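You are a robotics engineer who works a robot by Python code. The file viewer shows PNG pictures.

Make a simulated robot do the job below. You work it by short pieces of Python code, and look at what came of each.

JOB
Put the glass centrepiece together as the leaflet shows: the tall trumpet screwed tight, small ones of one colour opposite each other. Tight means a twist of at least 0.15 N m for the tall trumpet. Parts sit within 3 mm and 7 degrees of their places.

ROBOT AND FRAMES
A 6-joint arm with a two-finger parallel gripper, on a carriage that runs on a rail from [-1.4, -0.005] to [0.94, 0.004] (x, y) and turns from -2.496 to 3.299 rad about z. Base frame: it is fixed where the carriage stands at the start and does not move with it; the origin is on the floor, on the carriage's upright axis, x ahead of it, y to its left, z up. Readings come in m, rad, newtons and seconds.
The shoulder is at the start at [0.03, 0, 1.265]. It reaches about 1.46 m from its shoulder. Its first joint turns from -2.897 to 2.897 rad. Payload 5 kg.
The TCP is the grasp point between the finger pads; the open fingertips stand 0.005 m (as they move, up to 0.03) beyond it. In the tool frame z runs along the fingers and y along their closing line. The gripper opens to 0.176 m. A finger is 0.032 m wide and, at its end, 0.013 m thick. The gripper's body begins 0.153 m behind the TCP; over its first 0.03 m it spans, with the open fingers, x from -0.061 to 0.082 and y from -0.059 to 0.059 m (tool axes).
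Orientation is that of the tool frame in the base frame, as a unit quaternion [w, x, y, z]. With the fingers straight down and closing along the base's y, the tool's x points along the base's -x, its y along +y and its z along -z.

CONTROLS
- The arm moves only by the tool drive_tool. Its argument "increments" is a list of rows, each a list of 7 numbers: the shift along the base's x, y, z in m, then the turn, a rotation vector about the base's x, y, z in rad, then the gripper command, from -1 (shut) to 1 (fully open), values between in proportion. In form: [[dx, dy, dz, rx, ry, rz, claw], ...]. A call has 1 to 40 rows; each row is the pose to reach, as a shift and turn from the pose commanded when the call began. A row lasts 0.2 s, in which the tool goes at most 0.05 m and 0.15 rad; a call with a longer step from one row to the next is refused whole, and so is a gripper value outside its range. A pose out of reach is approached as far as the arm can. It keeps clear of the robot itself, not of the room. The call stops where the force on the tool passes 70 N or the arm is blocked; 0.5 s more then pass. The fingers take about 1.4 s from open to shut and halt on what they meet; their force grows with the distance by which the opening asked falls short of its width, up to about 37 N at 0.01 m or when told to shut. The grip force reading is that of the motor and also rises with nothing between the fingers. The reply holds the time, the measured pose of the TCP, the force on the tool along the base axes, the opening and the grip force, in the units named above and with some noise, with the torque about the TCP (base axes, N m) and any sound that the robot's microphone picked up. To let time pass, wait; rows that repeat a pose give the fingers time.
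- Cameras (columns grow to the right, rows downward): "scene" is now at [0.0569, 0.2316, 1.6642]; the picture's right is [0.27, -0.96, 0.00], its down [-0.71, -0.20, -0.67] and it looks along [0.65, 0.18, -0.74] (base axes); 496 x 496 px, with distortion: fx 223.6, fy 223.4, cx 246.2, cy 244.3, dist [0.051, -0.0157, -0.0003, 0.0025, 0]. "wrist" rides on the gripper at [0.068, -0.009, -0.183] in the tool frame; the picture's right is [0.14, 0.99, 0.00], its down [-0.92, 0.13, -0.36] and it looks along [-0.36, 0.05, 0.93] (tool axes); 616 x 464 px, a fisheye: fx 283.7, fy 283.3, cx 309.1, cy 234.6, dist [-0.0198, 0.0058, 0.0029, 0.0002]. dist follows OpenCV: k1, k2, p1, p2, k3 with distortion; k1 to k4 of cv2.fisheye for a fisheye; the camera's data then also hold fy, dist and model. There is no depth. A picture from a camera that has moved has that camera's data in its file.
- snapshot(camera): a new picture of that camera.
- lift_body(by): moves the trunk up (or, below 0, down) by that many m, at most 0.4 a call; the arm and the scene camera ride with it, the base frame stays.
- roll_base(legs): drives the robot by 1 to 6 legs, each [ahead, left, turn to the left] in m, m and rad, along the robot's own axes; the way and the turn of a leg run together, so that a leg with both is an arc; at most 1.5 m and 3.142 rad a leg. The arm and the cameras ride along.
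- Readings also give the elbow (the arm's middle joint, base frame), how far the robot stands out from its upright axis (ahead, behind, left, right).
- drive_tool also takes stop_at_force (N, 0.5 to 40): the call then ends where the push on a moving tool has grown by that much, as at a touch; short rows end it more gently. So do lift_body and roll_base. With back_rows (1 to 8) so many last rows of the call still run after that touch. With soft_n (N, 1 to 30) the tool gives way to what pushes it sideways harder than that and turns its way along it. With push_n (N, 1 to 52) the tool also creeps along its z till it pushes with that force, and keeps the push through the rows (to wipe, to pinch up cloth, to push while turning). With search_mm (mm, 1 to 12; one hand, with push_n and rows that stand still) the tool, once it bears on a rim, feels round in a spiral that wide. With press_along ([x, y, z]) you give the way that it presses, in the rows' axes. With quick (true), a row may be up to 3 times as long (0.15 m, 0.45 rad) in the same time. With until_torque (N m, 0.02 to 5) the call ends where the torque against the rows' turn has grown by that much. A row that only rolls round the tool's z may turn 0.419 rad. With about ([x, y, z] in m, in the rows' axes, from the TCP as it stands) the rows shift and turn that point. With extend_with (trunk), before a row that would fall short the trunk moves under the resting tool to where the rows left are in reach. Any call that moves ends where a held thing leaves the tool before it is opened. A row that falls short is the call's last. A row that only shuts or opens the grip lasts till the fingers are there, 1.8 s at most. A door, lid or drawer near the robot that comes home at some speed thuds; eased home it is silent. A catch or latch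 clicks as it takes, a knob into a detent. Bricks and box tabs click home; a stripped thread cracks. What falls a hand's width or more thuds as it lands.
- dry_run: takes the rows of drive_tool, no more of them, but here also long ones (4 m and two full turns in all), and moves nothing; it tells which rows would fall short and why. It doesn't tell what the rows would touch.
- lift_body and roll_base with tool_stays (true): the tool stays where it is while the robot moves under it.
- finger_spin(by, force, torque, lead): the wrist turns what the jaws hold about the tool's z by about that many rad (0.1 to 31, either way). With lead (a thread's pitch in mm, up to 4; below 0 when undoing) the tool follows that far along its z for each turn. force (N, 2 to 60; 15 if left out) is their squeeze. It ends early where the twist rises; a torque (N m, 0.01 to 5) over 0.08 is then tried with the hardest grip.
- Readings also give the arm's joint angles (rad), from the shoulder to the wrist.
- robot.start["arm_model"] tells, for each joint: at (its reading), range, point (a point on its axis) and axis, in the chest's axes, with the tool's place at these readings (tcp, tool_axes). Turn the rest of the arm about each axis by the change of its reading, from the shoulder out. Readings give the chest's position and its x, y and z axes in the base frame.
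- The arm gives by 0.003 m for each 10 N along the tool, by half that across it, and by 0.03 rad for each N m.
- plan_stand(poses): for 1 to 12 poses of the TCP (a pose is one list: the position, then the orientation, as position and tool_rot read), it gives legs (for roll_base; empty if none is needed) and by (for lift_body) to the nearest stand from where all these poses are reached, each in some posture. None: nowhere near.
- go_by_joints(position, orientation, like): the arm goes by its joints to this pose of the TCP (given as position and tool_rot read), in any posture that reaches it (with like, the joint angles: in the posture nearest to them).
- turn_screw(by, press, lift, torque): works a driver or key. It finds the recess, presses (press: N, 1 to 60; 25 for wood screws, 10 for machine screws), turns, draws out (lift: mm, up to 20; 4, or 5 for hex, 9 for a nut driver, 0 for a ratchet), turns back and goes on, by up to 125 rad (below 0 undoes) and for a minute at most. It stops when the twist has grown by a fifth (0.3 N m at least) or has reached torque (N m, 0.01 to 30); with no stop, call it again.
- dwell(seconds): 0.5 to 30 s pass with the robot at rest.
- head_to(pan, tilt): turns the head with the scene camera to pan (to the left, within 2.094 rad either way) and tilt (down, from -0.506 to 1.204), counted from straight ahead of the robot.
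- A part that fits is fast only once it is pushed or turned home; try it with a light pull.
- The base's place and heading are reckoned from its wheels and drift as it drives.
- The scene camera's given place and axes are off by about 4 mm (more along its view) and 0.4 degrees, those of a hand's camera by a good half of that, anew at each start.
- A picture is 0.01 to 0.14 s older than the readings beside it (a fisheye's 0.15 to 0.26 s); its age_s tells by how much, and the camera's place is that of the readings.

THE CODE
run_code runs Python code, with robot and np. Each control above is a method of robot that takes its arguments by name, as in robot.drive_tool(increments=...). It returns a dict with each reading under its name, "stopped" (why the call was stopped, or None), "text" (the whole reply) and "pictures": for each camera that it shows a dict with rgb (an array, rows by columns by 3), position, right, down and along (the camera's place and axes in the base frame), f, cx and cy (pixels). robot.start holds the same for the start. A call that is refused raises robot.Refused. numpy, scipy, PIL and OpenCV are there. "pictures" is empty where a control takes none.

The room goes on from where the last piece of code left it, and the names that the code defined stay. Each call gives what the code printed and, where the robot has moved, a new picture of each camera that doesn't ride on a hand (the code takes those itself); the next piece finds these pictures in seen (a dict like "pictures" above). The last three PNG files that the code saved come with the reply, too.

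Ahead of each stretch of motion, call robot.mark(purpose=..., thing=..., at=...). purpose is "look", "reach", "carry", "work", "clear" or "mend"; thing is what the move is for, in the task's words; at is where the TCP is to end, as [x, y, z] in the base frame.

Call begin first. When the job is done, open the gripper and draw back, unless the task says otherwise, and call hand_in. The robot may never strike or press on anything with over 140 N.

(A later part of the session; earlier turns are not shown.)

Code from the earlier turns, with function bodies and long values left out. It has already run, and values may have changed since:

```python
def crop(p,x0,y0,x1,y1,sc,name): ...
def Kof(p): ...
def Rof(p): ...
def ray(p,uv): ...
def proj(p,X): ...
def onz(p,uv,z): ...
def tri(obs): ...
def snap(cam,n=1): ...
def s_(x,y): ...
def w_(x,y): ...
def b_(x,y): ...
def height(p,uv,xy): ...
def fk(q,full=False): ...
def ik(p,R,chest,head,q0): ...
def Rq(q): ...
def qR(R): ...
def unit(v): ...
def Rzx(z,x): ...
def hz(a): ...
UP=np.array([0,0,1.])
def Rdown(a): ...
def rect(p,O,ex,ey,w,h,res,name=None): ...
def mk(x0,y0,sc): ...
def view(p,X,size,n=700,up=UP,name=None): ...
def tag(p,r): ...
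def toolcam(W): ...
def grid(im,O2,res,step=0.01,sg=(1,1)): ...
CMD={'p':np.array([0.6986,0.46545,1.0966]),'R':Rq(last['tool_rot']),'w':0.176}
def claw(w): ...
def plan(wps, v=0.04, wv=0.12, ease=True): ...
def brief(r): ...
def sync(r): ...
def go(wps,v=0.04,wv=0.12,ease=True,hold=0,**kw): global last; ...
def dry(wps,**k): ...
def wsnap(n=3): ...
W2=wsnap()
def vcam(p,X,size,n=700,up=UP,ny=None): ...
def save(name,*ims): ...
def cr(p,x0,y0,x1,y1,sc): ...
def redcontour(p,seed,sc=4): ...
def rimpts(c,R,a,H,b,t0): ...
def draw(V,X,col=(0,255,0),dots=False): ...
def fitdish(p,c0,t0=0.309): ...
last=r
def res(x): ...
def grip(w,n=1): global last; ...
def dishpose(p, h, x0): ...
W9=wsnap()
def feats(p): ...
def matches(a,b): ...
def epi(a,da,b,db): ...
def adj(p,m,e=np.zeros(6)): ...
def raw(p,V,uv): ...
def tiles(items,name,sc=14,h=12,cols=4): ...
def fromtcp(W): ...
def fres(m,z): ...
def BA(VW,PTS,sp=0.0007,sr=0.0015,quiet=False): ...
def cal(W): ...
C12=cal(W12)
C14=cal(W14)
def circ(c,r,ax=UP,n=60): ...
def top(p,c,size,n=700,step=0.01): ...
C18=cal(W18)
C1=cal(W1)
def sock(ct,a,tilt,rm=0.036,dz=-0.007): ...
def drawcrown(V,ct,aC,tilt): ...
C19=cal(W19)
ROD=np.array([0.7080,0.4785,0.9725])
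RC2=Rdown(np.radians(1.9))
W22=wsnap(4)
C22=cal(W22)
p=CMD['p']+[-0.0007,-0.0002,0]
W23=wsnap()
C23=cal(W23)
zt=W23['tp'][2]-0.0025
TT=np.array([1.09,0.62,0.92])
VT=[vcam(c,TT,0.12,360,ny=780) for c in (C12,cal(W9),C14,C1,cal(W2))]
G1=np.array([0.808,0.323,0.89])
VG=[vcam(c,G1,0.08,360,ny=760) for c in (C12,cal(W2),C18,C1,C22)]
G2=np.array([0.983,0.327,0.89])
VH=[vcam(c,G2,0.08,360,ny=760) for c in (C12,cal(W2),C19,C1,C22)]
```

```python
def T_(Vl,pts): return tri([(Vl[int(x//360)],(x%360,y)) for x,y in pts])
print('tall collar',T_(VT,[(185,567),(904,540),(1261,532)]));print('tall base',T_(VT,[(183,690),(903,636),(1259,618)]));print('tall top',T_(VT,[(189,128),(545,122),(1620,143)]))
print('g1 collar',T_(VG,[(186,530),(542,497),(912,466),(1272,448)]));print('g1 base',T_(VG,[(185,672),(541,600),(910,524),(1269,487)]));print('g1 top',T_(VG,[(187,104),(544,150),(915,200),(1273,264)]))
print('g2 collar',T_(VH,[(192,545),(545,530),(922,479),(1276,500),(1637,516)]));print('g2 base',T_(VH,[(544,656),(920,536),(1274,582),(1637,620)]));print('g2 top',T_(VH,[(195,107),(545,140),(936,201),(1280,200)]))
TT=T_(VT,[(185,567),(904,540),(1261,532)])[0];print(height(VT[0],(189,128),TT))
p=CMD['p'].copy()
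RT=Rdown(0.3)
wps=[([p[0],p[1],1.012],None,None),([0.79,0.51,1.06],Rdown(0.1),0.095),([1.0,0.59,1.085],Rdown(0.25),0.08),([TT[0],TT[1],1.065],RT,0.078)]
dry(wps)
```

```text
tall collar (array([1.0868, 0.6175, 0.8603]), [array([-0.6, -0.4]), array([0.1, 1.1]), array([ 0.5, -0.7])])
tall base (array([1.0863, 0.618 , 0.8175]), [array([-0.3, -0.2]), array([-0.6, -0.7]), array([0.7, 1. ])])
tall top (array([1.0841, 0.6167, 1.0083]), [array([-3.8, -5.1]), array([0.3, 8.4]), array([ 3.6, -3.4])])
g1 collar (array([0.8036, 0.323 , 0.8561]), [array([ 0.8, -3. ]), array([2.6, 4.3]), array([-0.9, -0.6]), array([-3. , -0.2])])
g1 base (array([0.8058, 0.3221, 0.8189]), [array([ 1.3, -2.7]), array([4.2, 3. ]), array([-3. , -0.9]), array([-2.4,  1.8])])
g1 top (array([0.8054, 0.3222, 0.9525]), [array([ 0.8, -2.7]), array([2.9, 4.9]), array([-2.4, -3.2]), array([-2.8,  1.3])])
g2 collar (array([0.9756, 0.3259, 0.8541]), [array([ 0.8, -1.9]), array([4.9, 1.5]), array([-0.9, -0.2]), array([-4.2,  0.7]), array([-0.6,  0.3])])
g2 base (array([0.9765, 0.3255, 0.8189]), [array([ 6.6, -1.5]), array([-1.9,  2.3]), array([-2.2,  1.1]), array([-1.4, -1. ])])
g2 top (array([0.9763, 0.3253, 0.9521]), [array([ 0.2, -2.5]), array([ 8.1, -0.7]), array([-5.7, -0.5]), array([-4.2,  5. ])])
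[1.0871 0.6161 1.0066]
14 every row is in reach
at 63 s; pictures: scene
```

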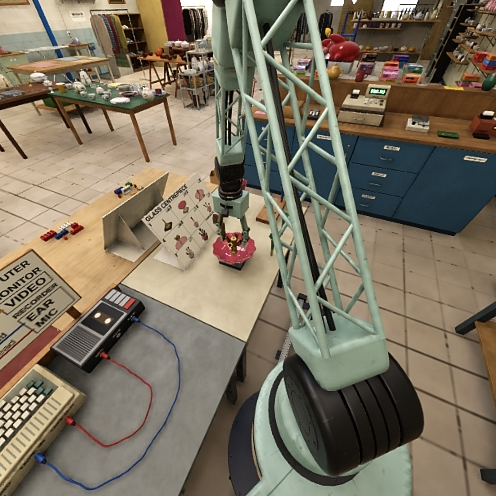

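```python
robot.mark(purpose='clear',thing='crown with four sockets',at=[float(p[0]),float(p[1]),1.012])
r=grip(0.104);W24=wsnap();C24=cal(W24)
robot.mark(purpose='reach',thing='tall trumpet',at=[float(TT[0]),float(TT[1]),1.012])
r=go(wps,v=0.04,hold=2);W25=wsnap();C25=cal(W25)
save('a.png',top(C25,[TT[0],TT[1],1.008],0.09,900),top(C25,[TT[0],TT[1],0.82],0.09,900));crop(W25,0,0,616,464,2,'b.png')
save('c.png',top(C24,[ROD[0],ROD[1],0.9545],0.11,900),top(C24,ROD,0.06,900))
```

```text
t 64.0 stop: None | position [0.7066, 0.4791, 0.9641] | force [0.4, 0.1, 0.1] | wrist_torque [0.0, 0.0, 0.02] | width 0.1039 | finger_force 0.1 | joint angles [0.298, 0.723, 0.0, 2.063, -0.003, 0.354, 0.71]
   >> mean force: [0.01, 0.07, -0.13]
   >> joints allow a turn about the tool's z of: [2.269, -3.665]
t 67.3 stop: None | position [1.0866, 0.6171, 1.0639] | force [0.9, 0.1, 0.2] | wrist_torque [-0.01, -0.01, -0.02] | width 0.0767 | finger_force 0.1 | joint angles [0.445, 1.105, 0.0, 0.819, 0.0, 1.227, 0.298]
   >> mean force: [0.46, 0.57, -0.15]
   >> joints allow a turn about the tool's z of: [2.618, -3.316]
   rows 16 err mm [-0.2 -0.4 -1.1] rot [-0.007  0.007 -0.003]
at 67 s; pictures: scene, a.png, b.png, c.png
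```

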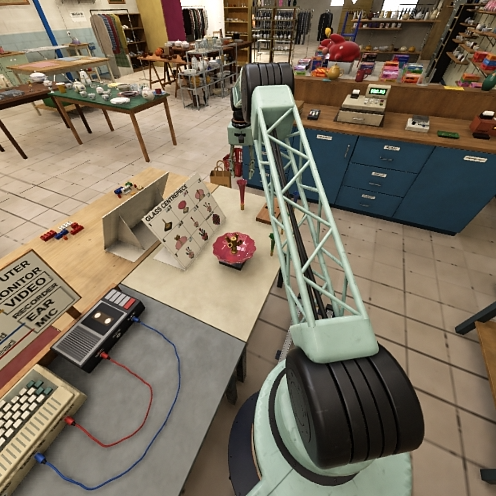

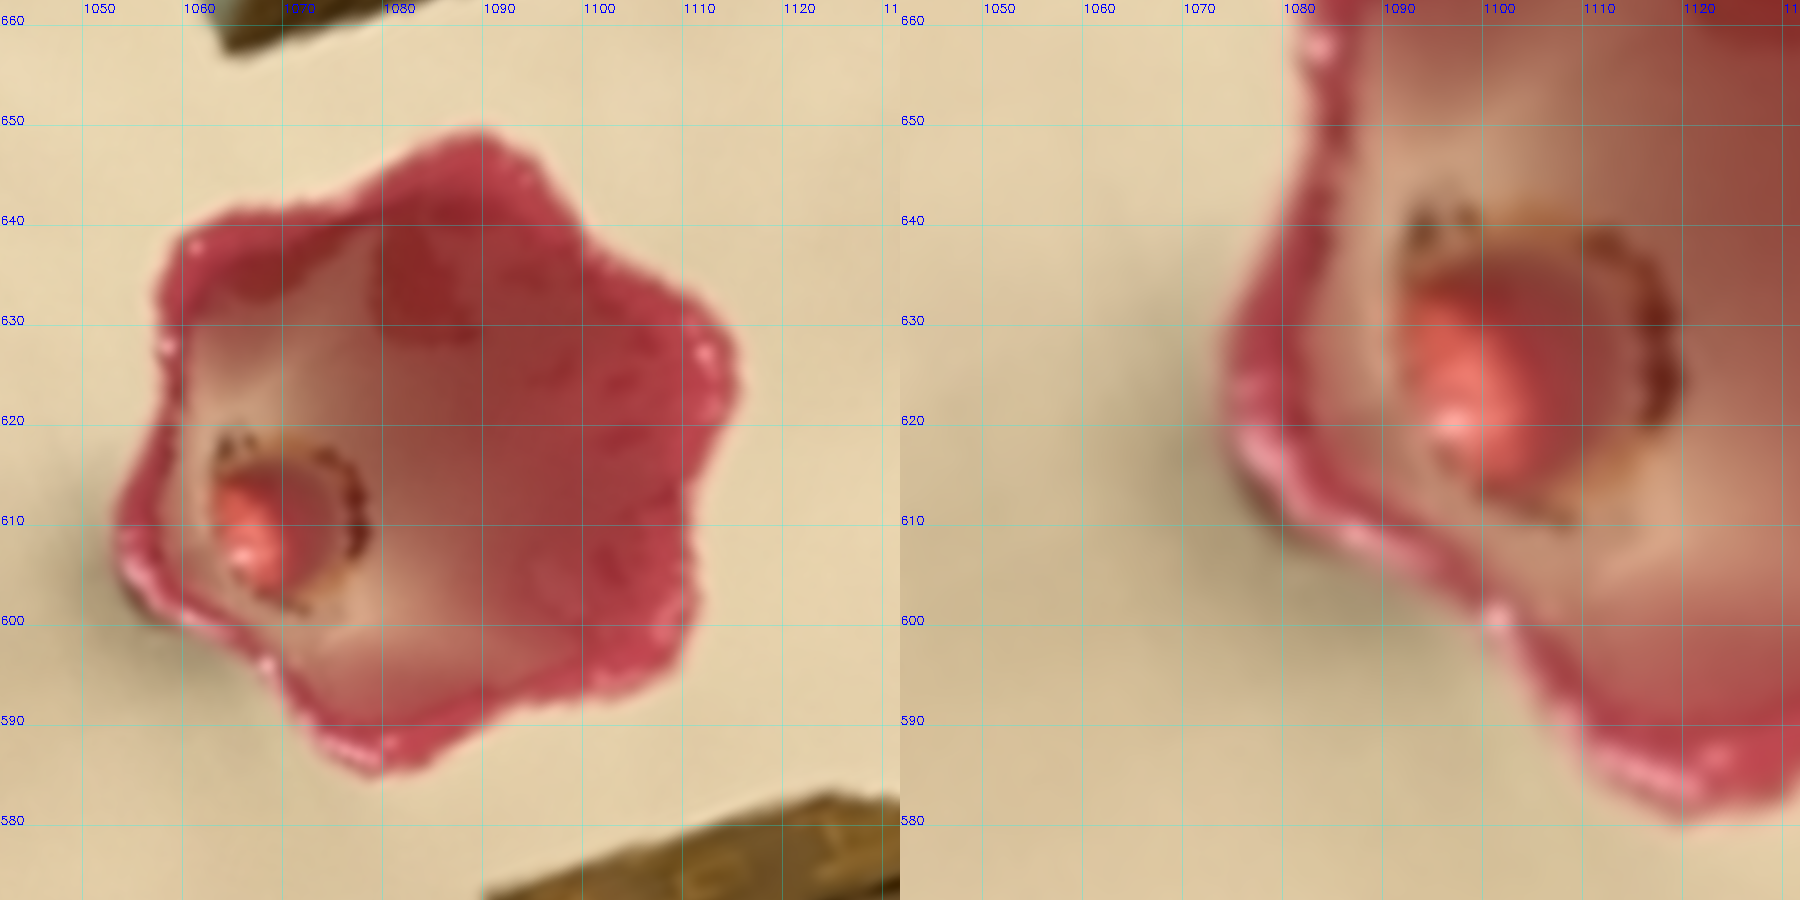

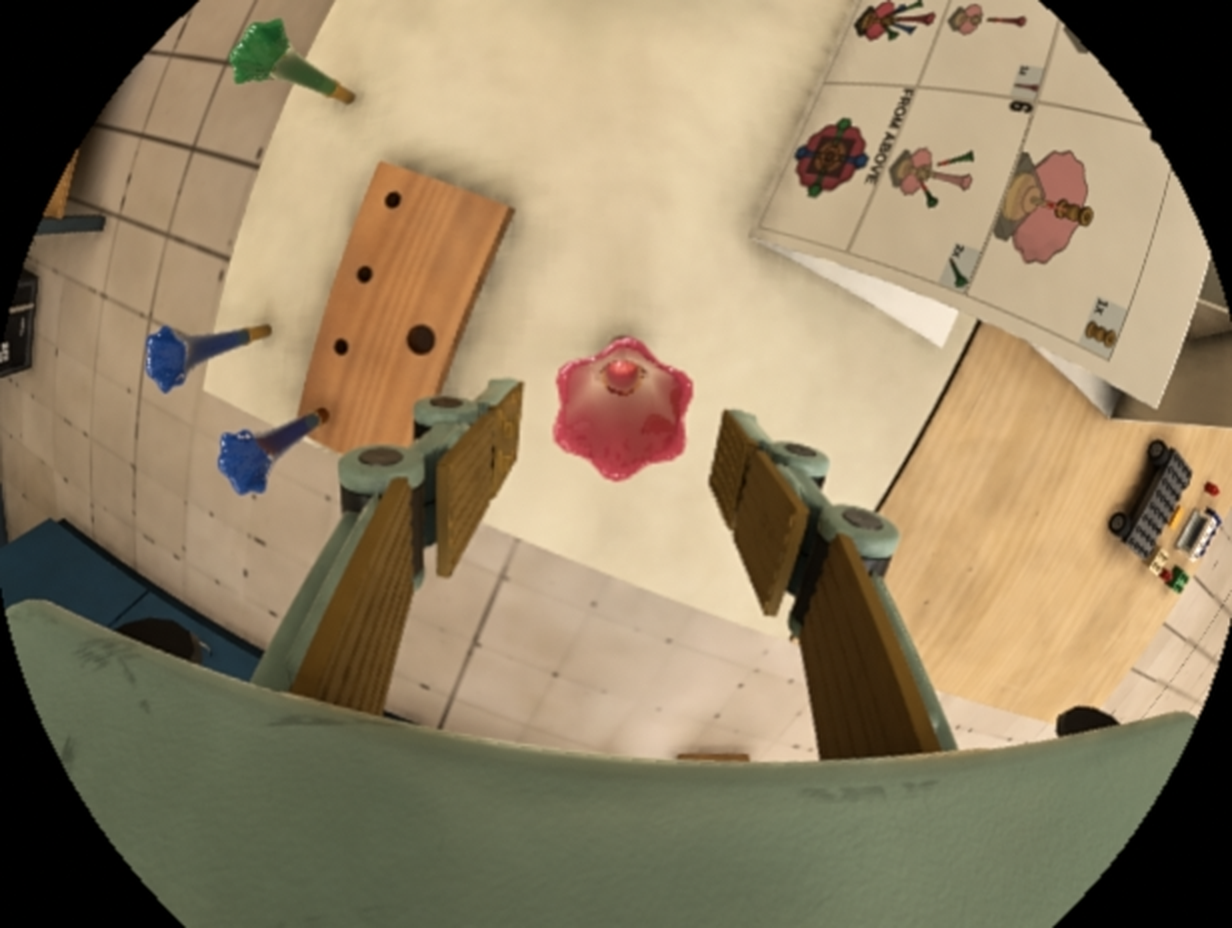

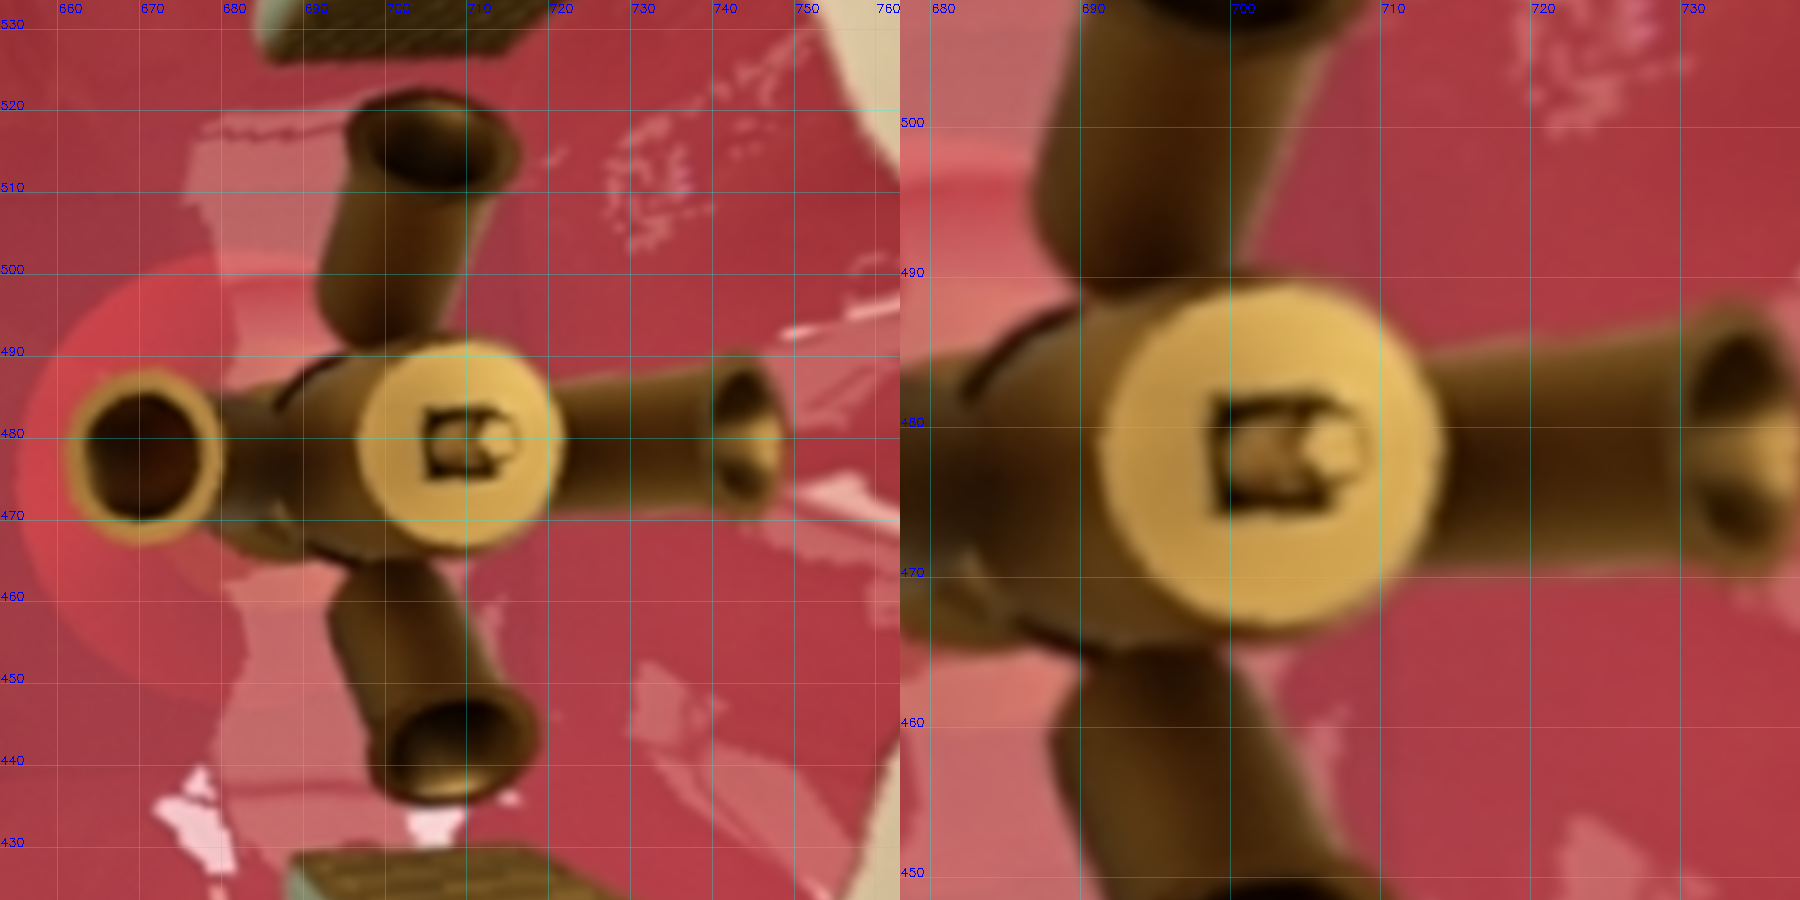

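```python
TT=np.array([1.0853,0.6174,1.007]);RT=Rdown(np.radians(19))
r=go([([TT[0],TT[1]+0.0002,1.012],RT,0.072)],v=0.015,hold=2);W26=wsnap();C26=cal(W26)
save('a.png',top(C26,TT,0.09,900),top(C26,[TT[0],TT[1],0.82],0.09,900))
```

```text
t 69.0 stop: None | position [1.0857, 0.6172, 1.0125] | force [-0.6, 0.8, -0.2] | wrist_torque [-0.01, -0.01, -0.01] | width 0.0738 | finger_force 0.0 | joint angles [0.443, 1.134, 0.0, 0.862, -0.003, 1.148, 0.265]
   >> mean force: [0.09, 0.34, -0.22]
   >> joints allow a turn about the tool's z of: [2.618, -3.142]
   rows 8 err mm [ 0.4 -0.4  0.5] rot [-0.004  0.001  0.   ]
at 69 s; pictures: scene, a.png
```

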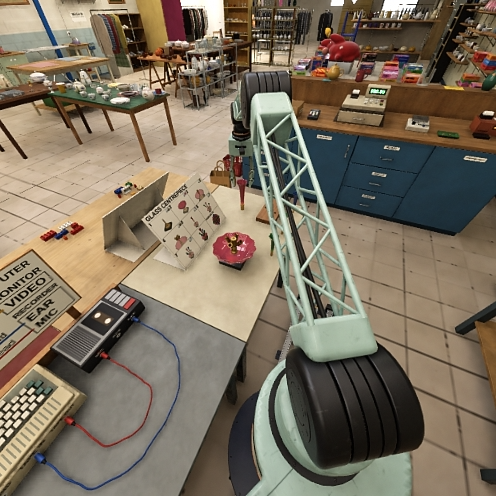

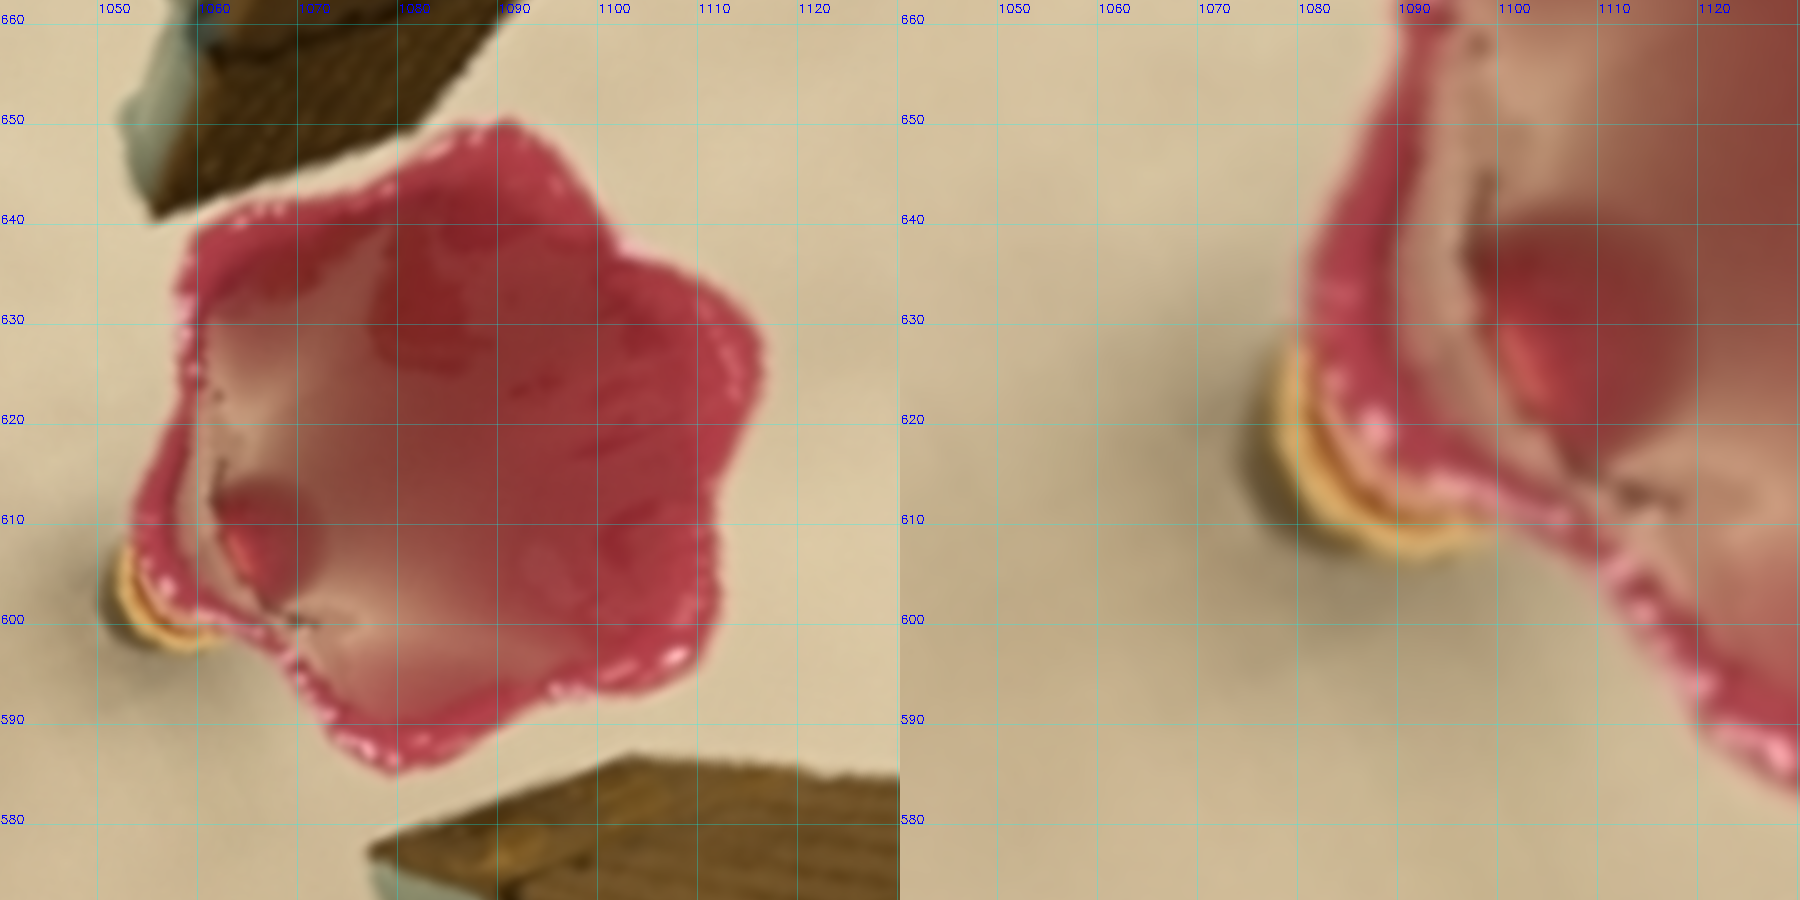

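```python
r=grip(0.049);W27=wsnap();C27=cal(W27)
save('a.png',top(C27,TT,0.09,900),top(C27,[TT[0],TT[1],0.82],0.09,900))
```

```text
t 69.8 stop: None | position [1.0857, 0.6172, 1.0124] | force [1.5, 0.1, 0.5] | wrist_torque [0.0, 0.02, 0.02] | width 0.0584 | finger_force 32.2 | joint angles [0.443, 1.134, 0.0, 0.862, -0.003, 1.148, 0.265]
   >> mean force: [0.19, 0.19, -0.14]
   >> joints allow a turn about the tool's z of: [2.618, -3.142]
at 70 s; pictures: scene, a.png
```

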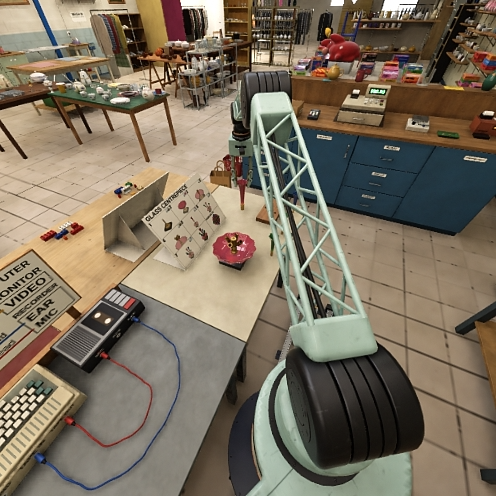

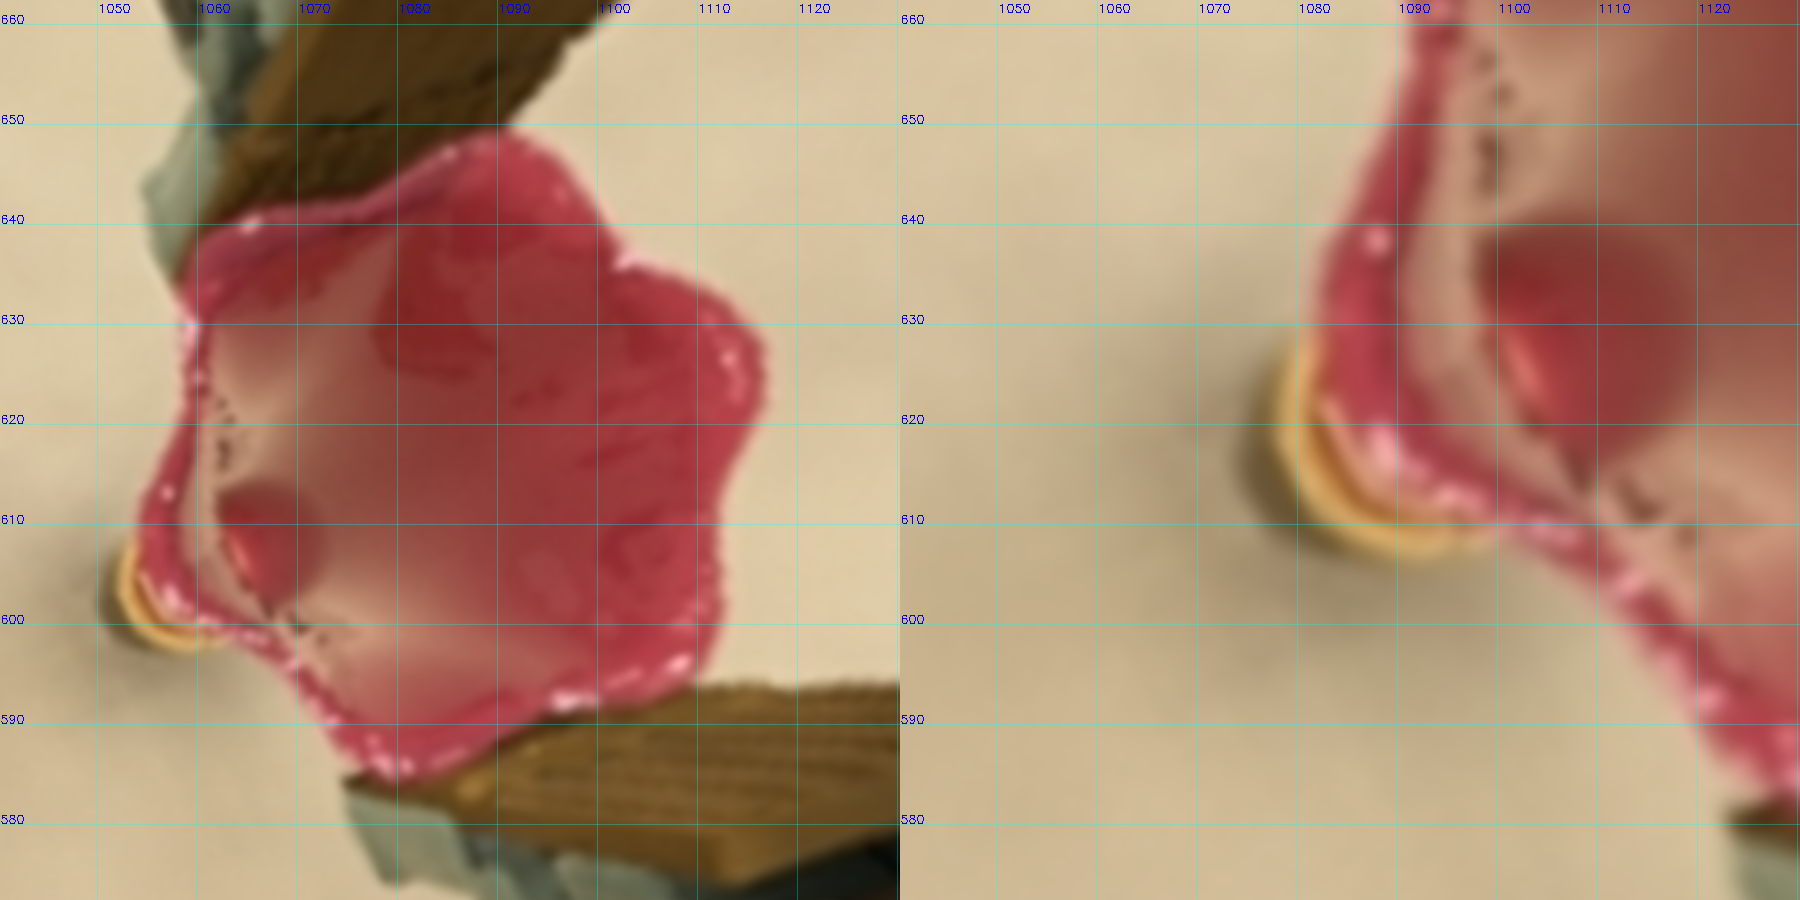

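```python
ROD=np.array([0.7073,0.4786,0.9725])
tipT=W27['tR'].T@(np.array([1.0842,0.6174,0.819])-W27['tp']);print(tipT)
robot.mark(purpose='carry',thing='tall trumpet',at=[float(ROD[0]),float(ROD[1]),1.162])
p=CMD['p'].copy();a0=np.radians(19);a1=3.4
RT2=Rdown(a1);tgt=np.r_[ROD[:2],0.982]-RT2@tipT
wps=[(p+[-0.005,-0.003,0.05],Rdown(a0+0.1),None),([0.97,0.565,1.175],Rdown(a0+1.2),None),([0.80,0.508,1.195],Rdown(a0+2.4),None),(tgt,RT2,None)]
dry(wps,wv=0.135)
r=go(wps,v=0.03,wv=0.135,hold=3);W28=wsnap(4);C28=cal(W28)
tp=W28['tp']+W28['tR']@tipT;print(tp)
save('a.png',top(C28,tp,0.06,900),top(C28,[ROD[0],ROD[1],0.9545],0.11,900));crop(W28,0,0,616,464,2,'b.png')
```

```text
[0.0008 0.0014 0.1934]
26 every row is in reach
t 75.7 stop: None | position [0.7069, 0.4798, 1.1746] | force [-0.8, -0.2, -1.3] | wrist_torque [0.03, -0.01, -0.01] | width 0.0584 | finger_force 31.9 | joint angles [0.298, 0.452, 0.0, 1.965, 0.0, 0.726, -2.656]
   >> mean force: [-0.34, -0.18, -1.06]
   >> joints allow a turn about the tool's z of: [5.585, -0.349]
   rows 29 err mm [ 0.8  0.1 -0.8] rot [ 0.     0.    -0.002]
[0.7081 0.4787 0.9812]
at 76 s; pictures: scene, a.png, b.png
```

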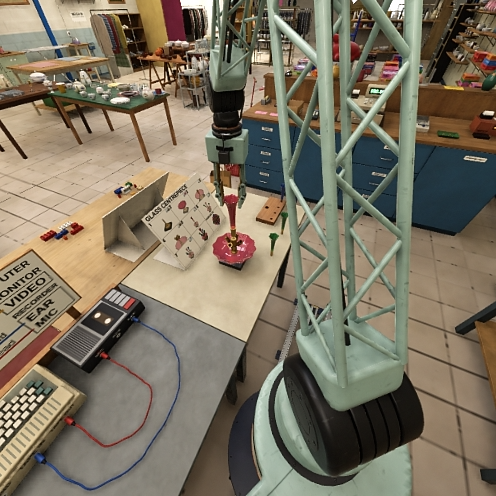

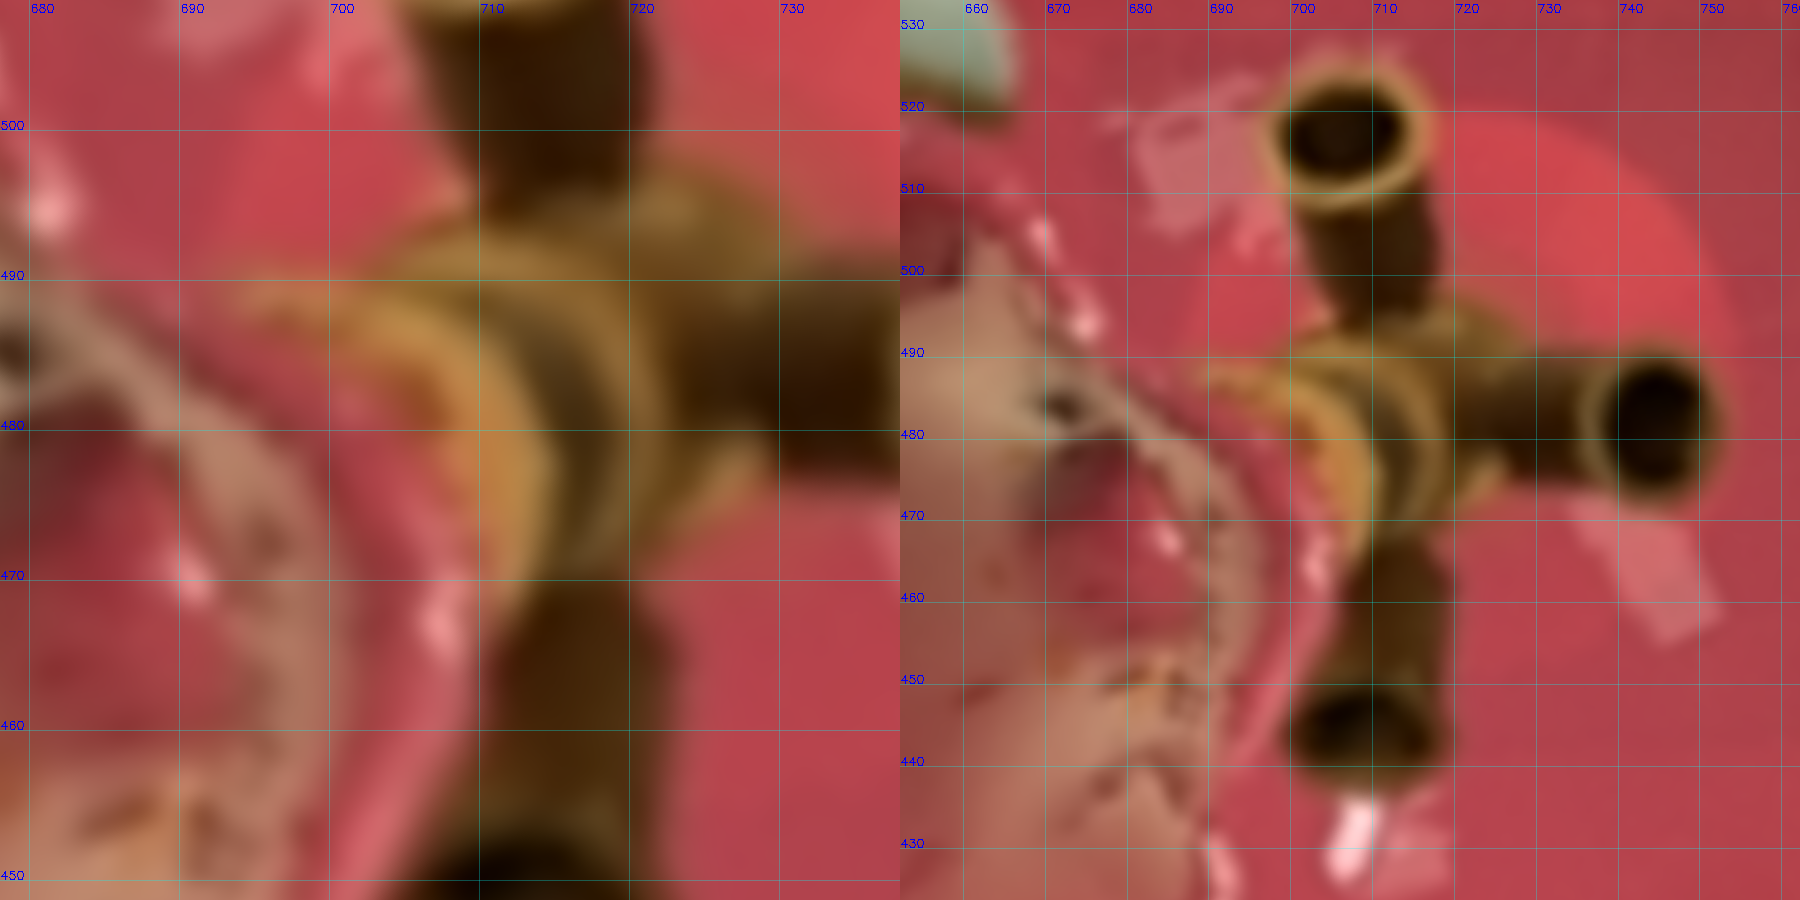

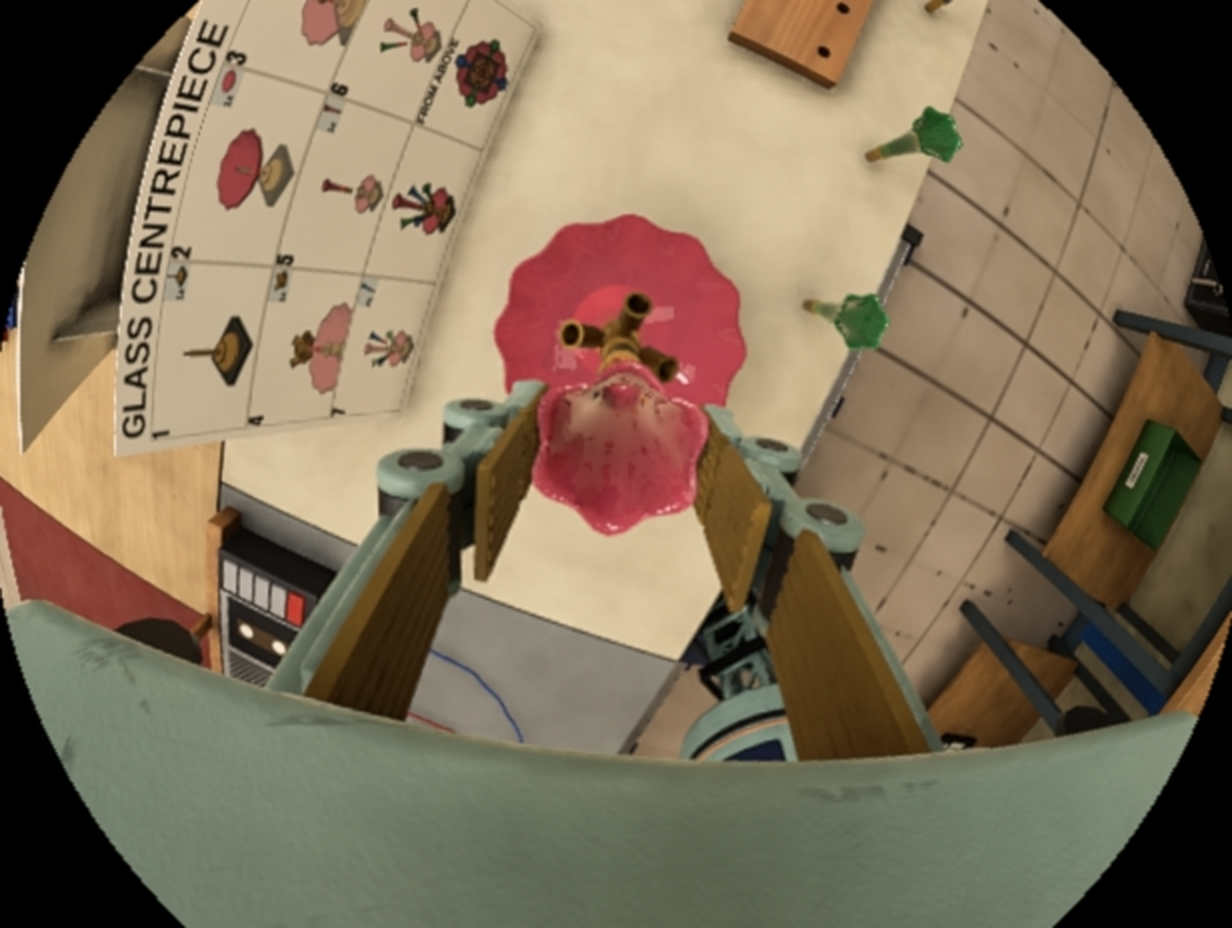

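```python
p=CMD['p']+[-0.0007,0.0016,0]
r=go([(p-UP*0.003,None,None),(p-UP*0.024,None,None)],v=0.0015,ease=False,stop_at_force=3);W29=wsnap(4);C29=cal(W29)
tp=W29['tp']+W29['tR']@tipT;print(tp)
save('a.png',top(C29,tp,0.06,900),top(C29,[ROD[0],ROD[1],0.9545],0.11,900))
S3=snap('scene',5);save('b.png',cr(S3,205,185,265,275,12))
```

```text
t 79.3 stop: stopped in row 16: the force on the tool changed by as much as was asked; the commanded pose now lies on the row's line, as far along as the tool got | position [0.7055, 0.4786, 1.1554] | force [1.0, -1.8, -2.7] | wrist_torque [0.02, -0.04, -0.01] | width 0.0584 | finger_force 31.5 | joint angles [0.295, 0.471, 0.0, 1.981, 0.0, 0.688, -2.655]
   >> joints allow a turn about the tool's z of: [5.585, -0.349]
   >> stopped in row 16: the force on the tool changed by as much as was asked; the commanded pose now lies on the row's line, as far along as the tool got
   rows 17 err mm [ 0.1 -2.7  4. ] rot [ 0.    -0.002 -0.002]
[0.707  0.4775 0.962 ]
at 79 s; pictures: scene, a.png, b.png
```

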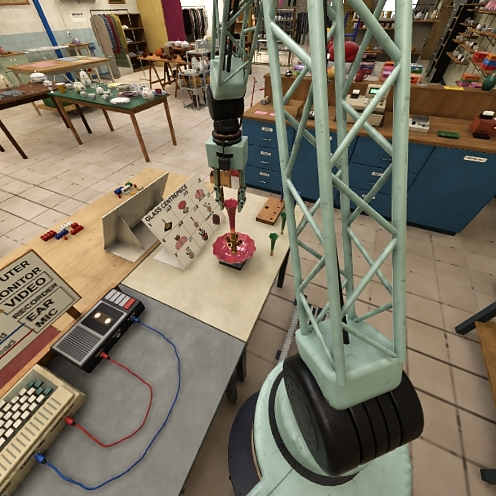

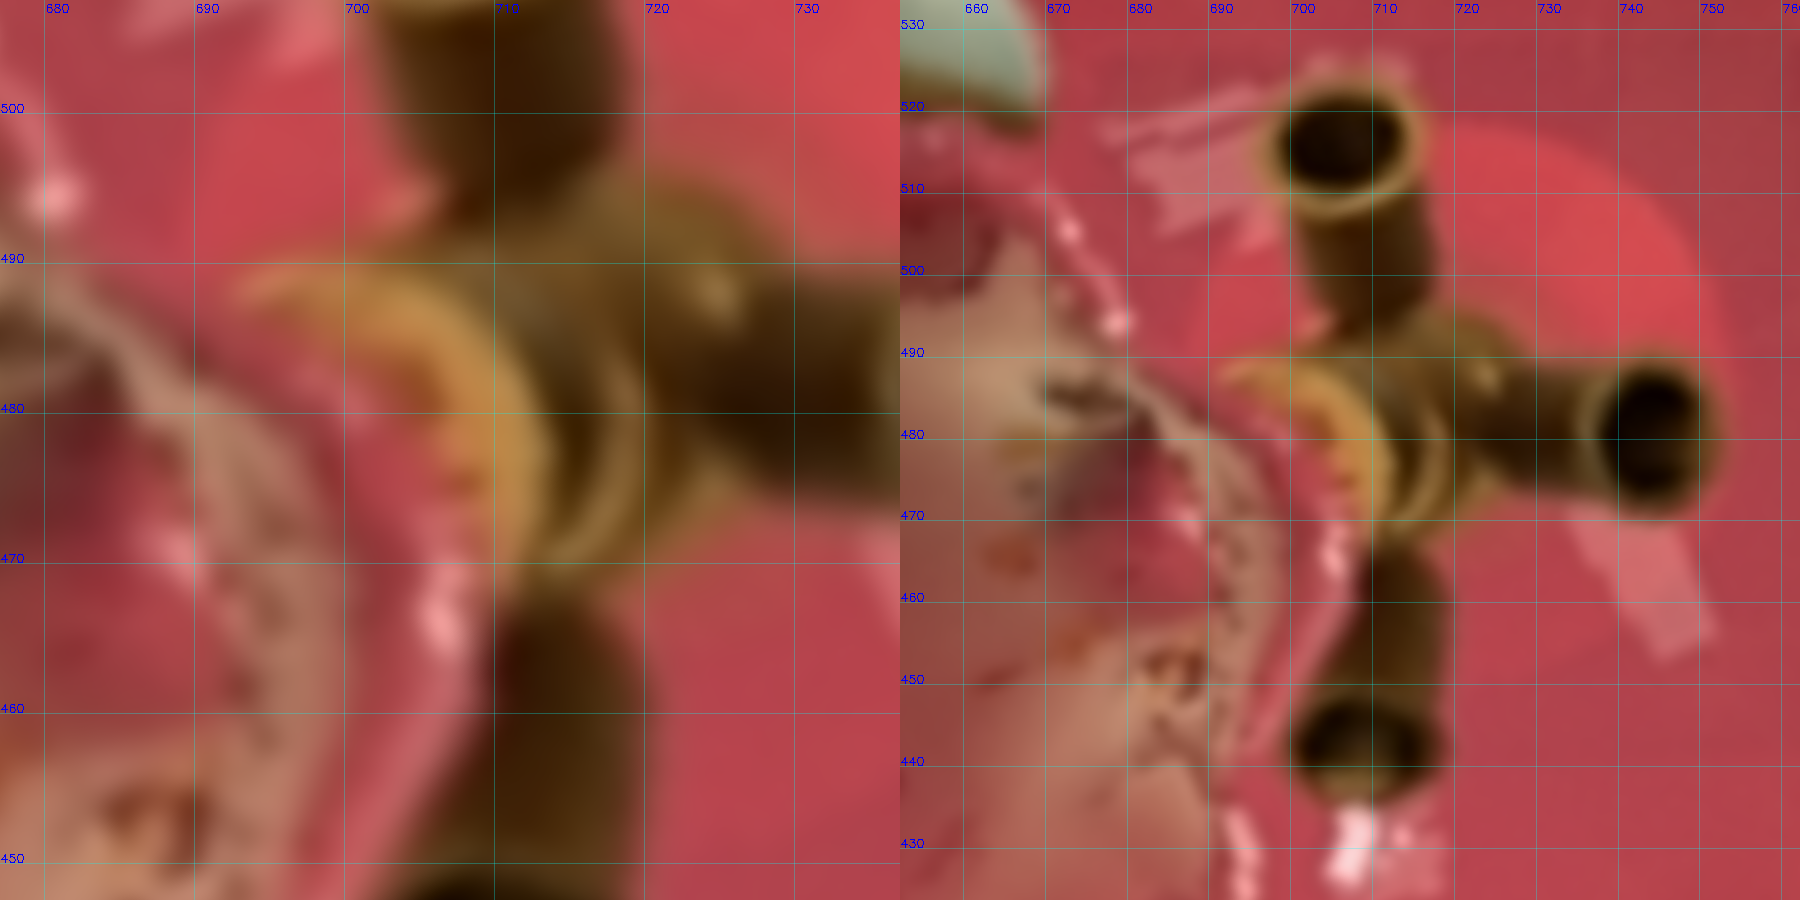

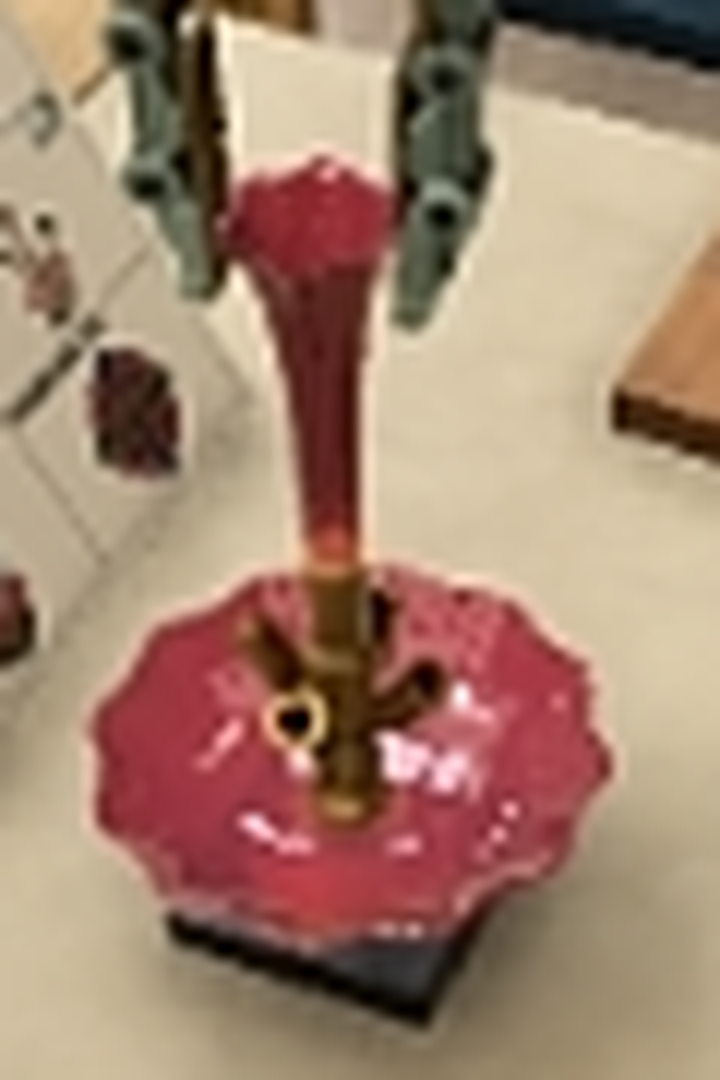

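```python
robot.mark(purpose='work',thing='tall trumpet',at=[0.7072,0.479,1.153])
def turn(total,step,shift=(0,0,0),w=None,hold=0,**kw):
    global last
    if w is not None: CMD['w']=w
    n=int(round(abs(total)/step));rows=[list(map(float,np.r_[np.array(shift)*min(1,(i+1)/4),0,0,-total*(i+1)/n,claw(CMD['w'])])) for i in range(n)]
    r=robot.drive_tool(increments=rows+[rows[-1]]*hold,**kw);last=r;sync(r);brief(r);return r
r=turn(3.0,0.1,shift=(0.0013,0.0003,0),w=0.054,push_n=3,until_torque=0.15)
W30=wsnap(4);C30=cal(W30)
tp=W30['tp']+W30['tR']@tipT;print(tp)
save('a.png',top(C30,[ROD[0],ROD[1],0.9545],0.11,900),top(C30,[ROD[0],ROD[1],0.84],0.2,900,0.02))
```

```text
t 85.7 stop: None | position [0.7081, 0.4798, 1.1565] | force [4.8, -4.6, 1.9] | wrist_torque [-0.29, 0.0, 0.01] | width 0.0584 | finger_force 11.9 | joint angles [0.295, 0.475, 0.0, 1.976, -0.01, 0.693, 0.349]
   >> joints allow a turn about the tool's z of: [2.618, -3.316]
[0.7073 0.4801 0.9631]
at 86 s; pictures: scene, a.png
```

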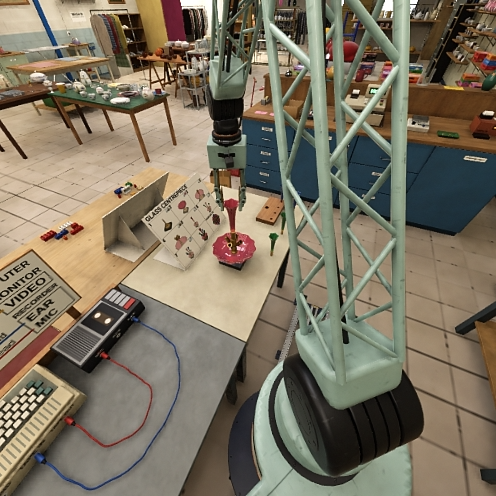

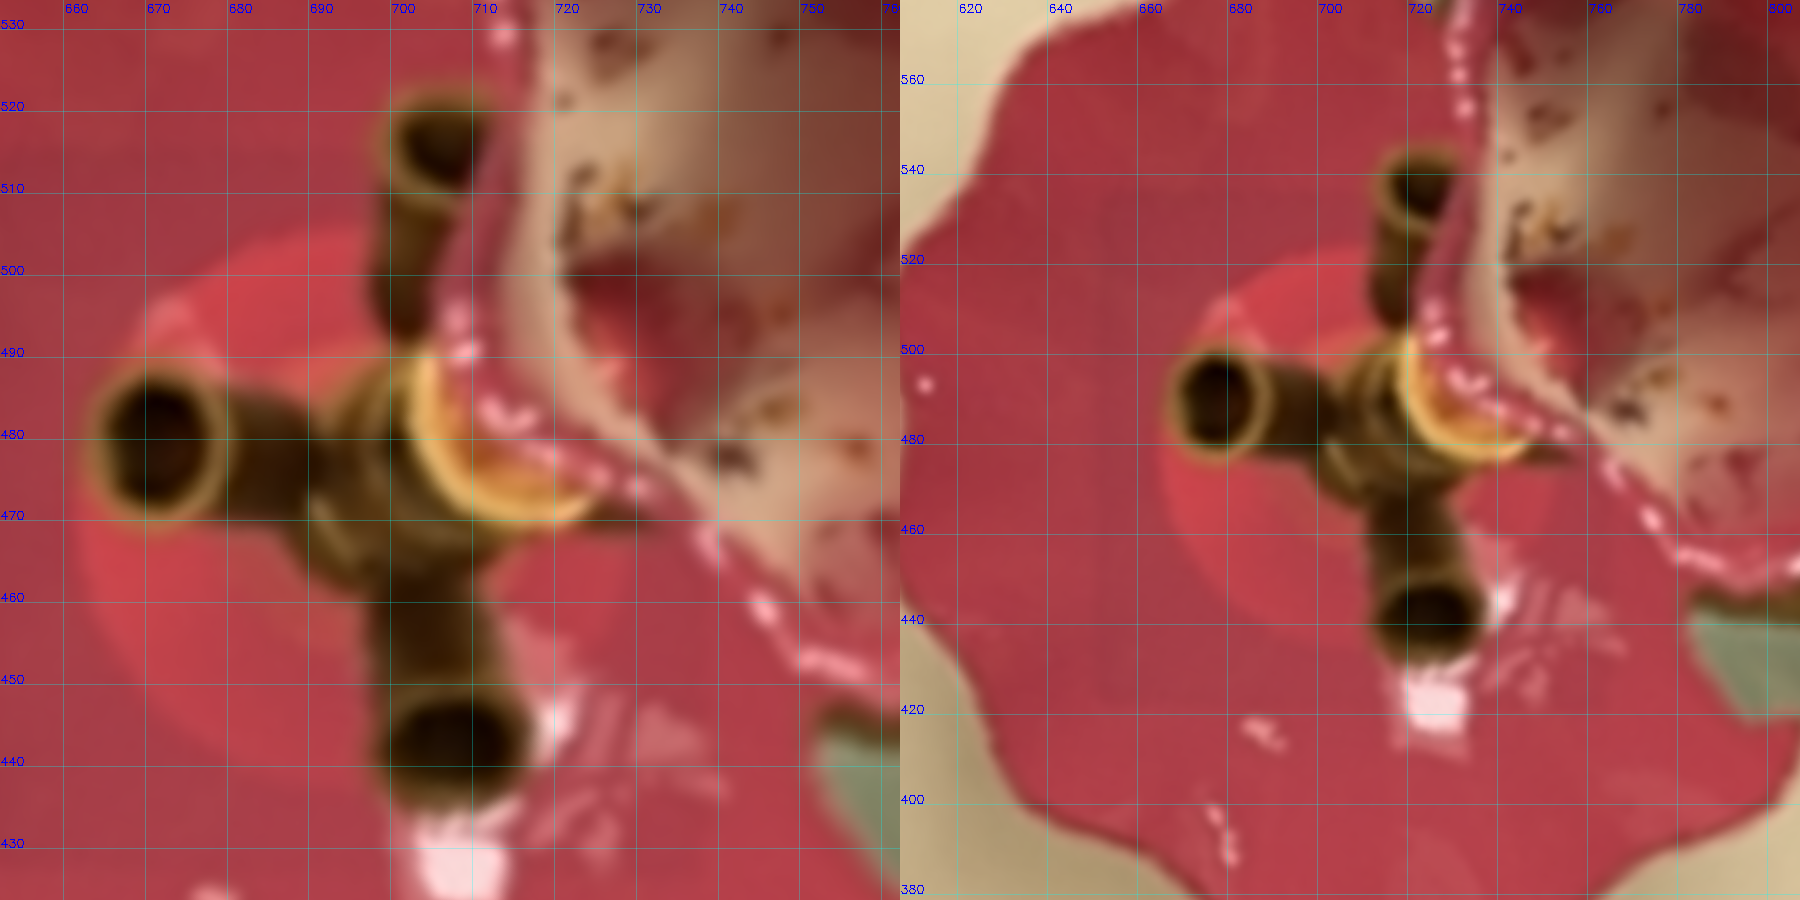

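```python
r=turn(2.5,0.08,shift=(0.0007,-0.0008,0),push_n=2,until_torque=0.15,hold=3)
W31=wsnap(4);C31=cal(W31)
tp=W31['tp']+W31['tR']@tipT;print(tp)
save('a.png',top(C31,[ROD[0],ROD[1],0.9545],0.11,900),top(C31,[ROD[0],ROD[1],0.84],0.2,900,0.02))
```

```text
t 92.7 stop: None | position [0.7065, 0.4779, 1.1557] | force [-1.9, -3.4, -0.8] | wrist_torque [-0.06, -0.05, -0.01] | width 0.0584 | finger_force 12.0 | joint angles [0.298, 0.473, 0.0, 1.983, 0.0, 0.686, 2.838]
   >> mean force: [-2.74, -3.63, 0.77]
   >> joints allow a turn about the tool's z of: [0.175, -5.76]
[0.7086 0.4787 0.9623]
at 93 s; pictures: scene, a.png
```

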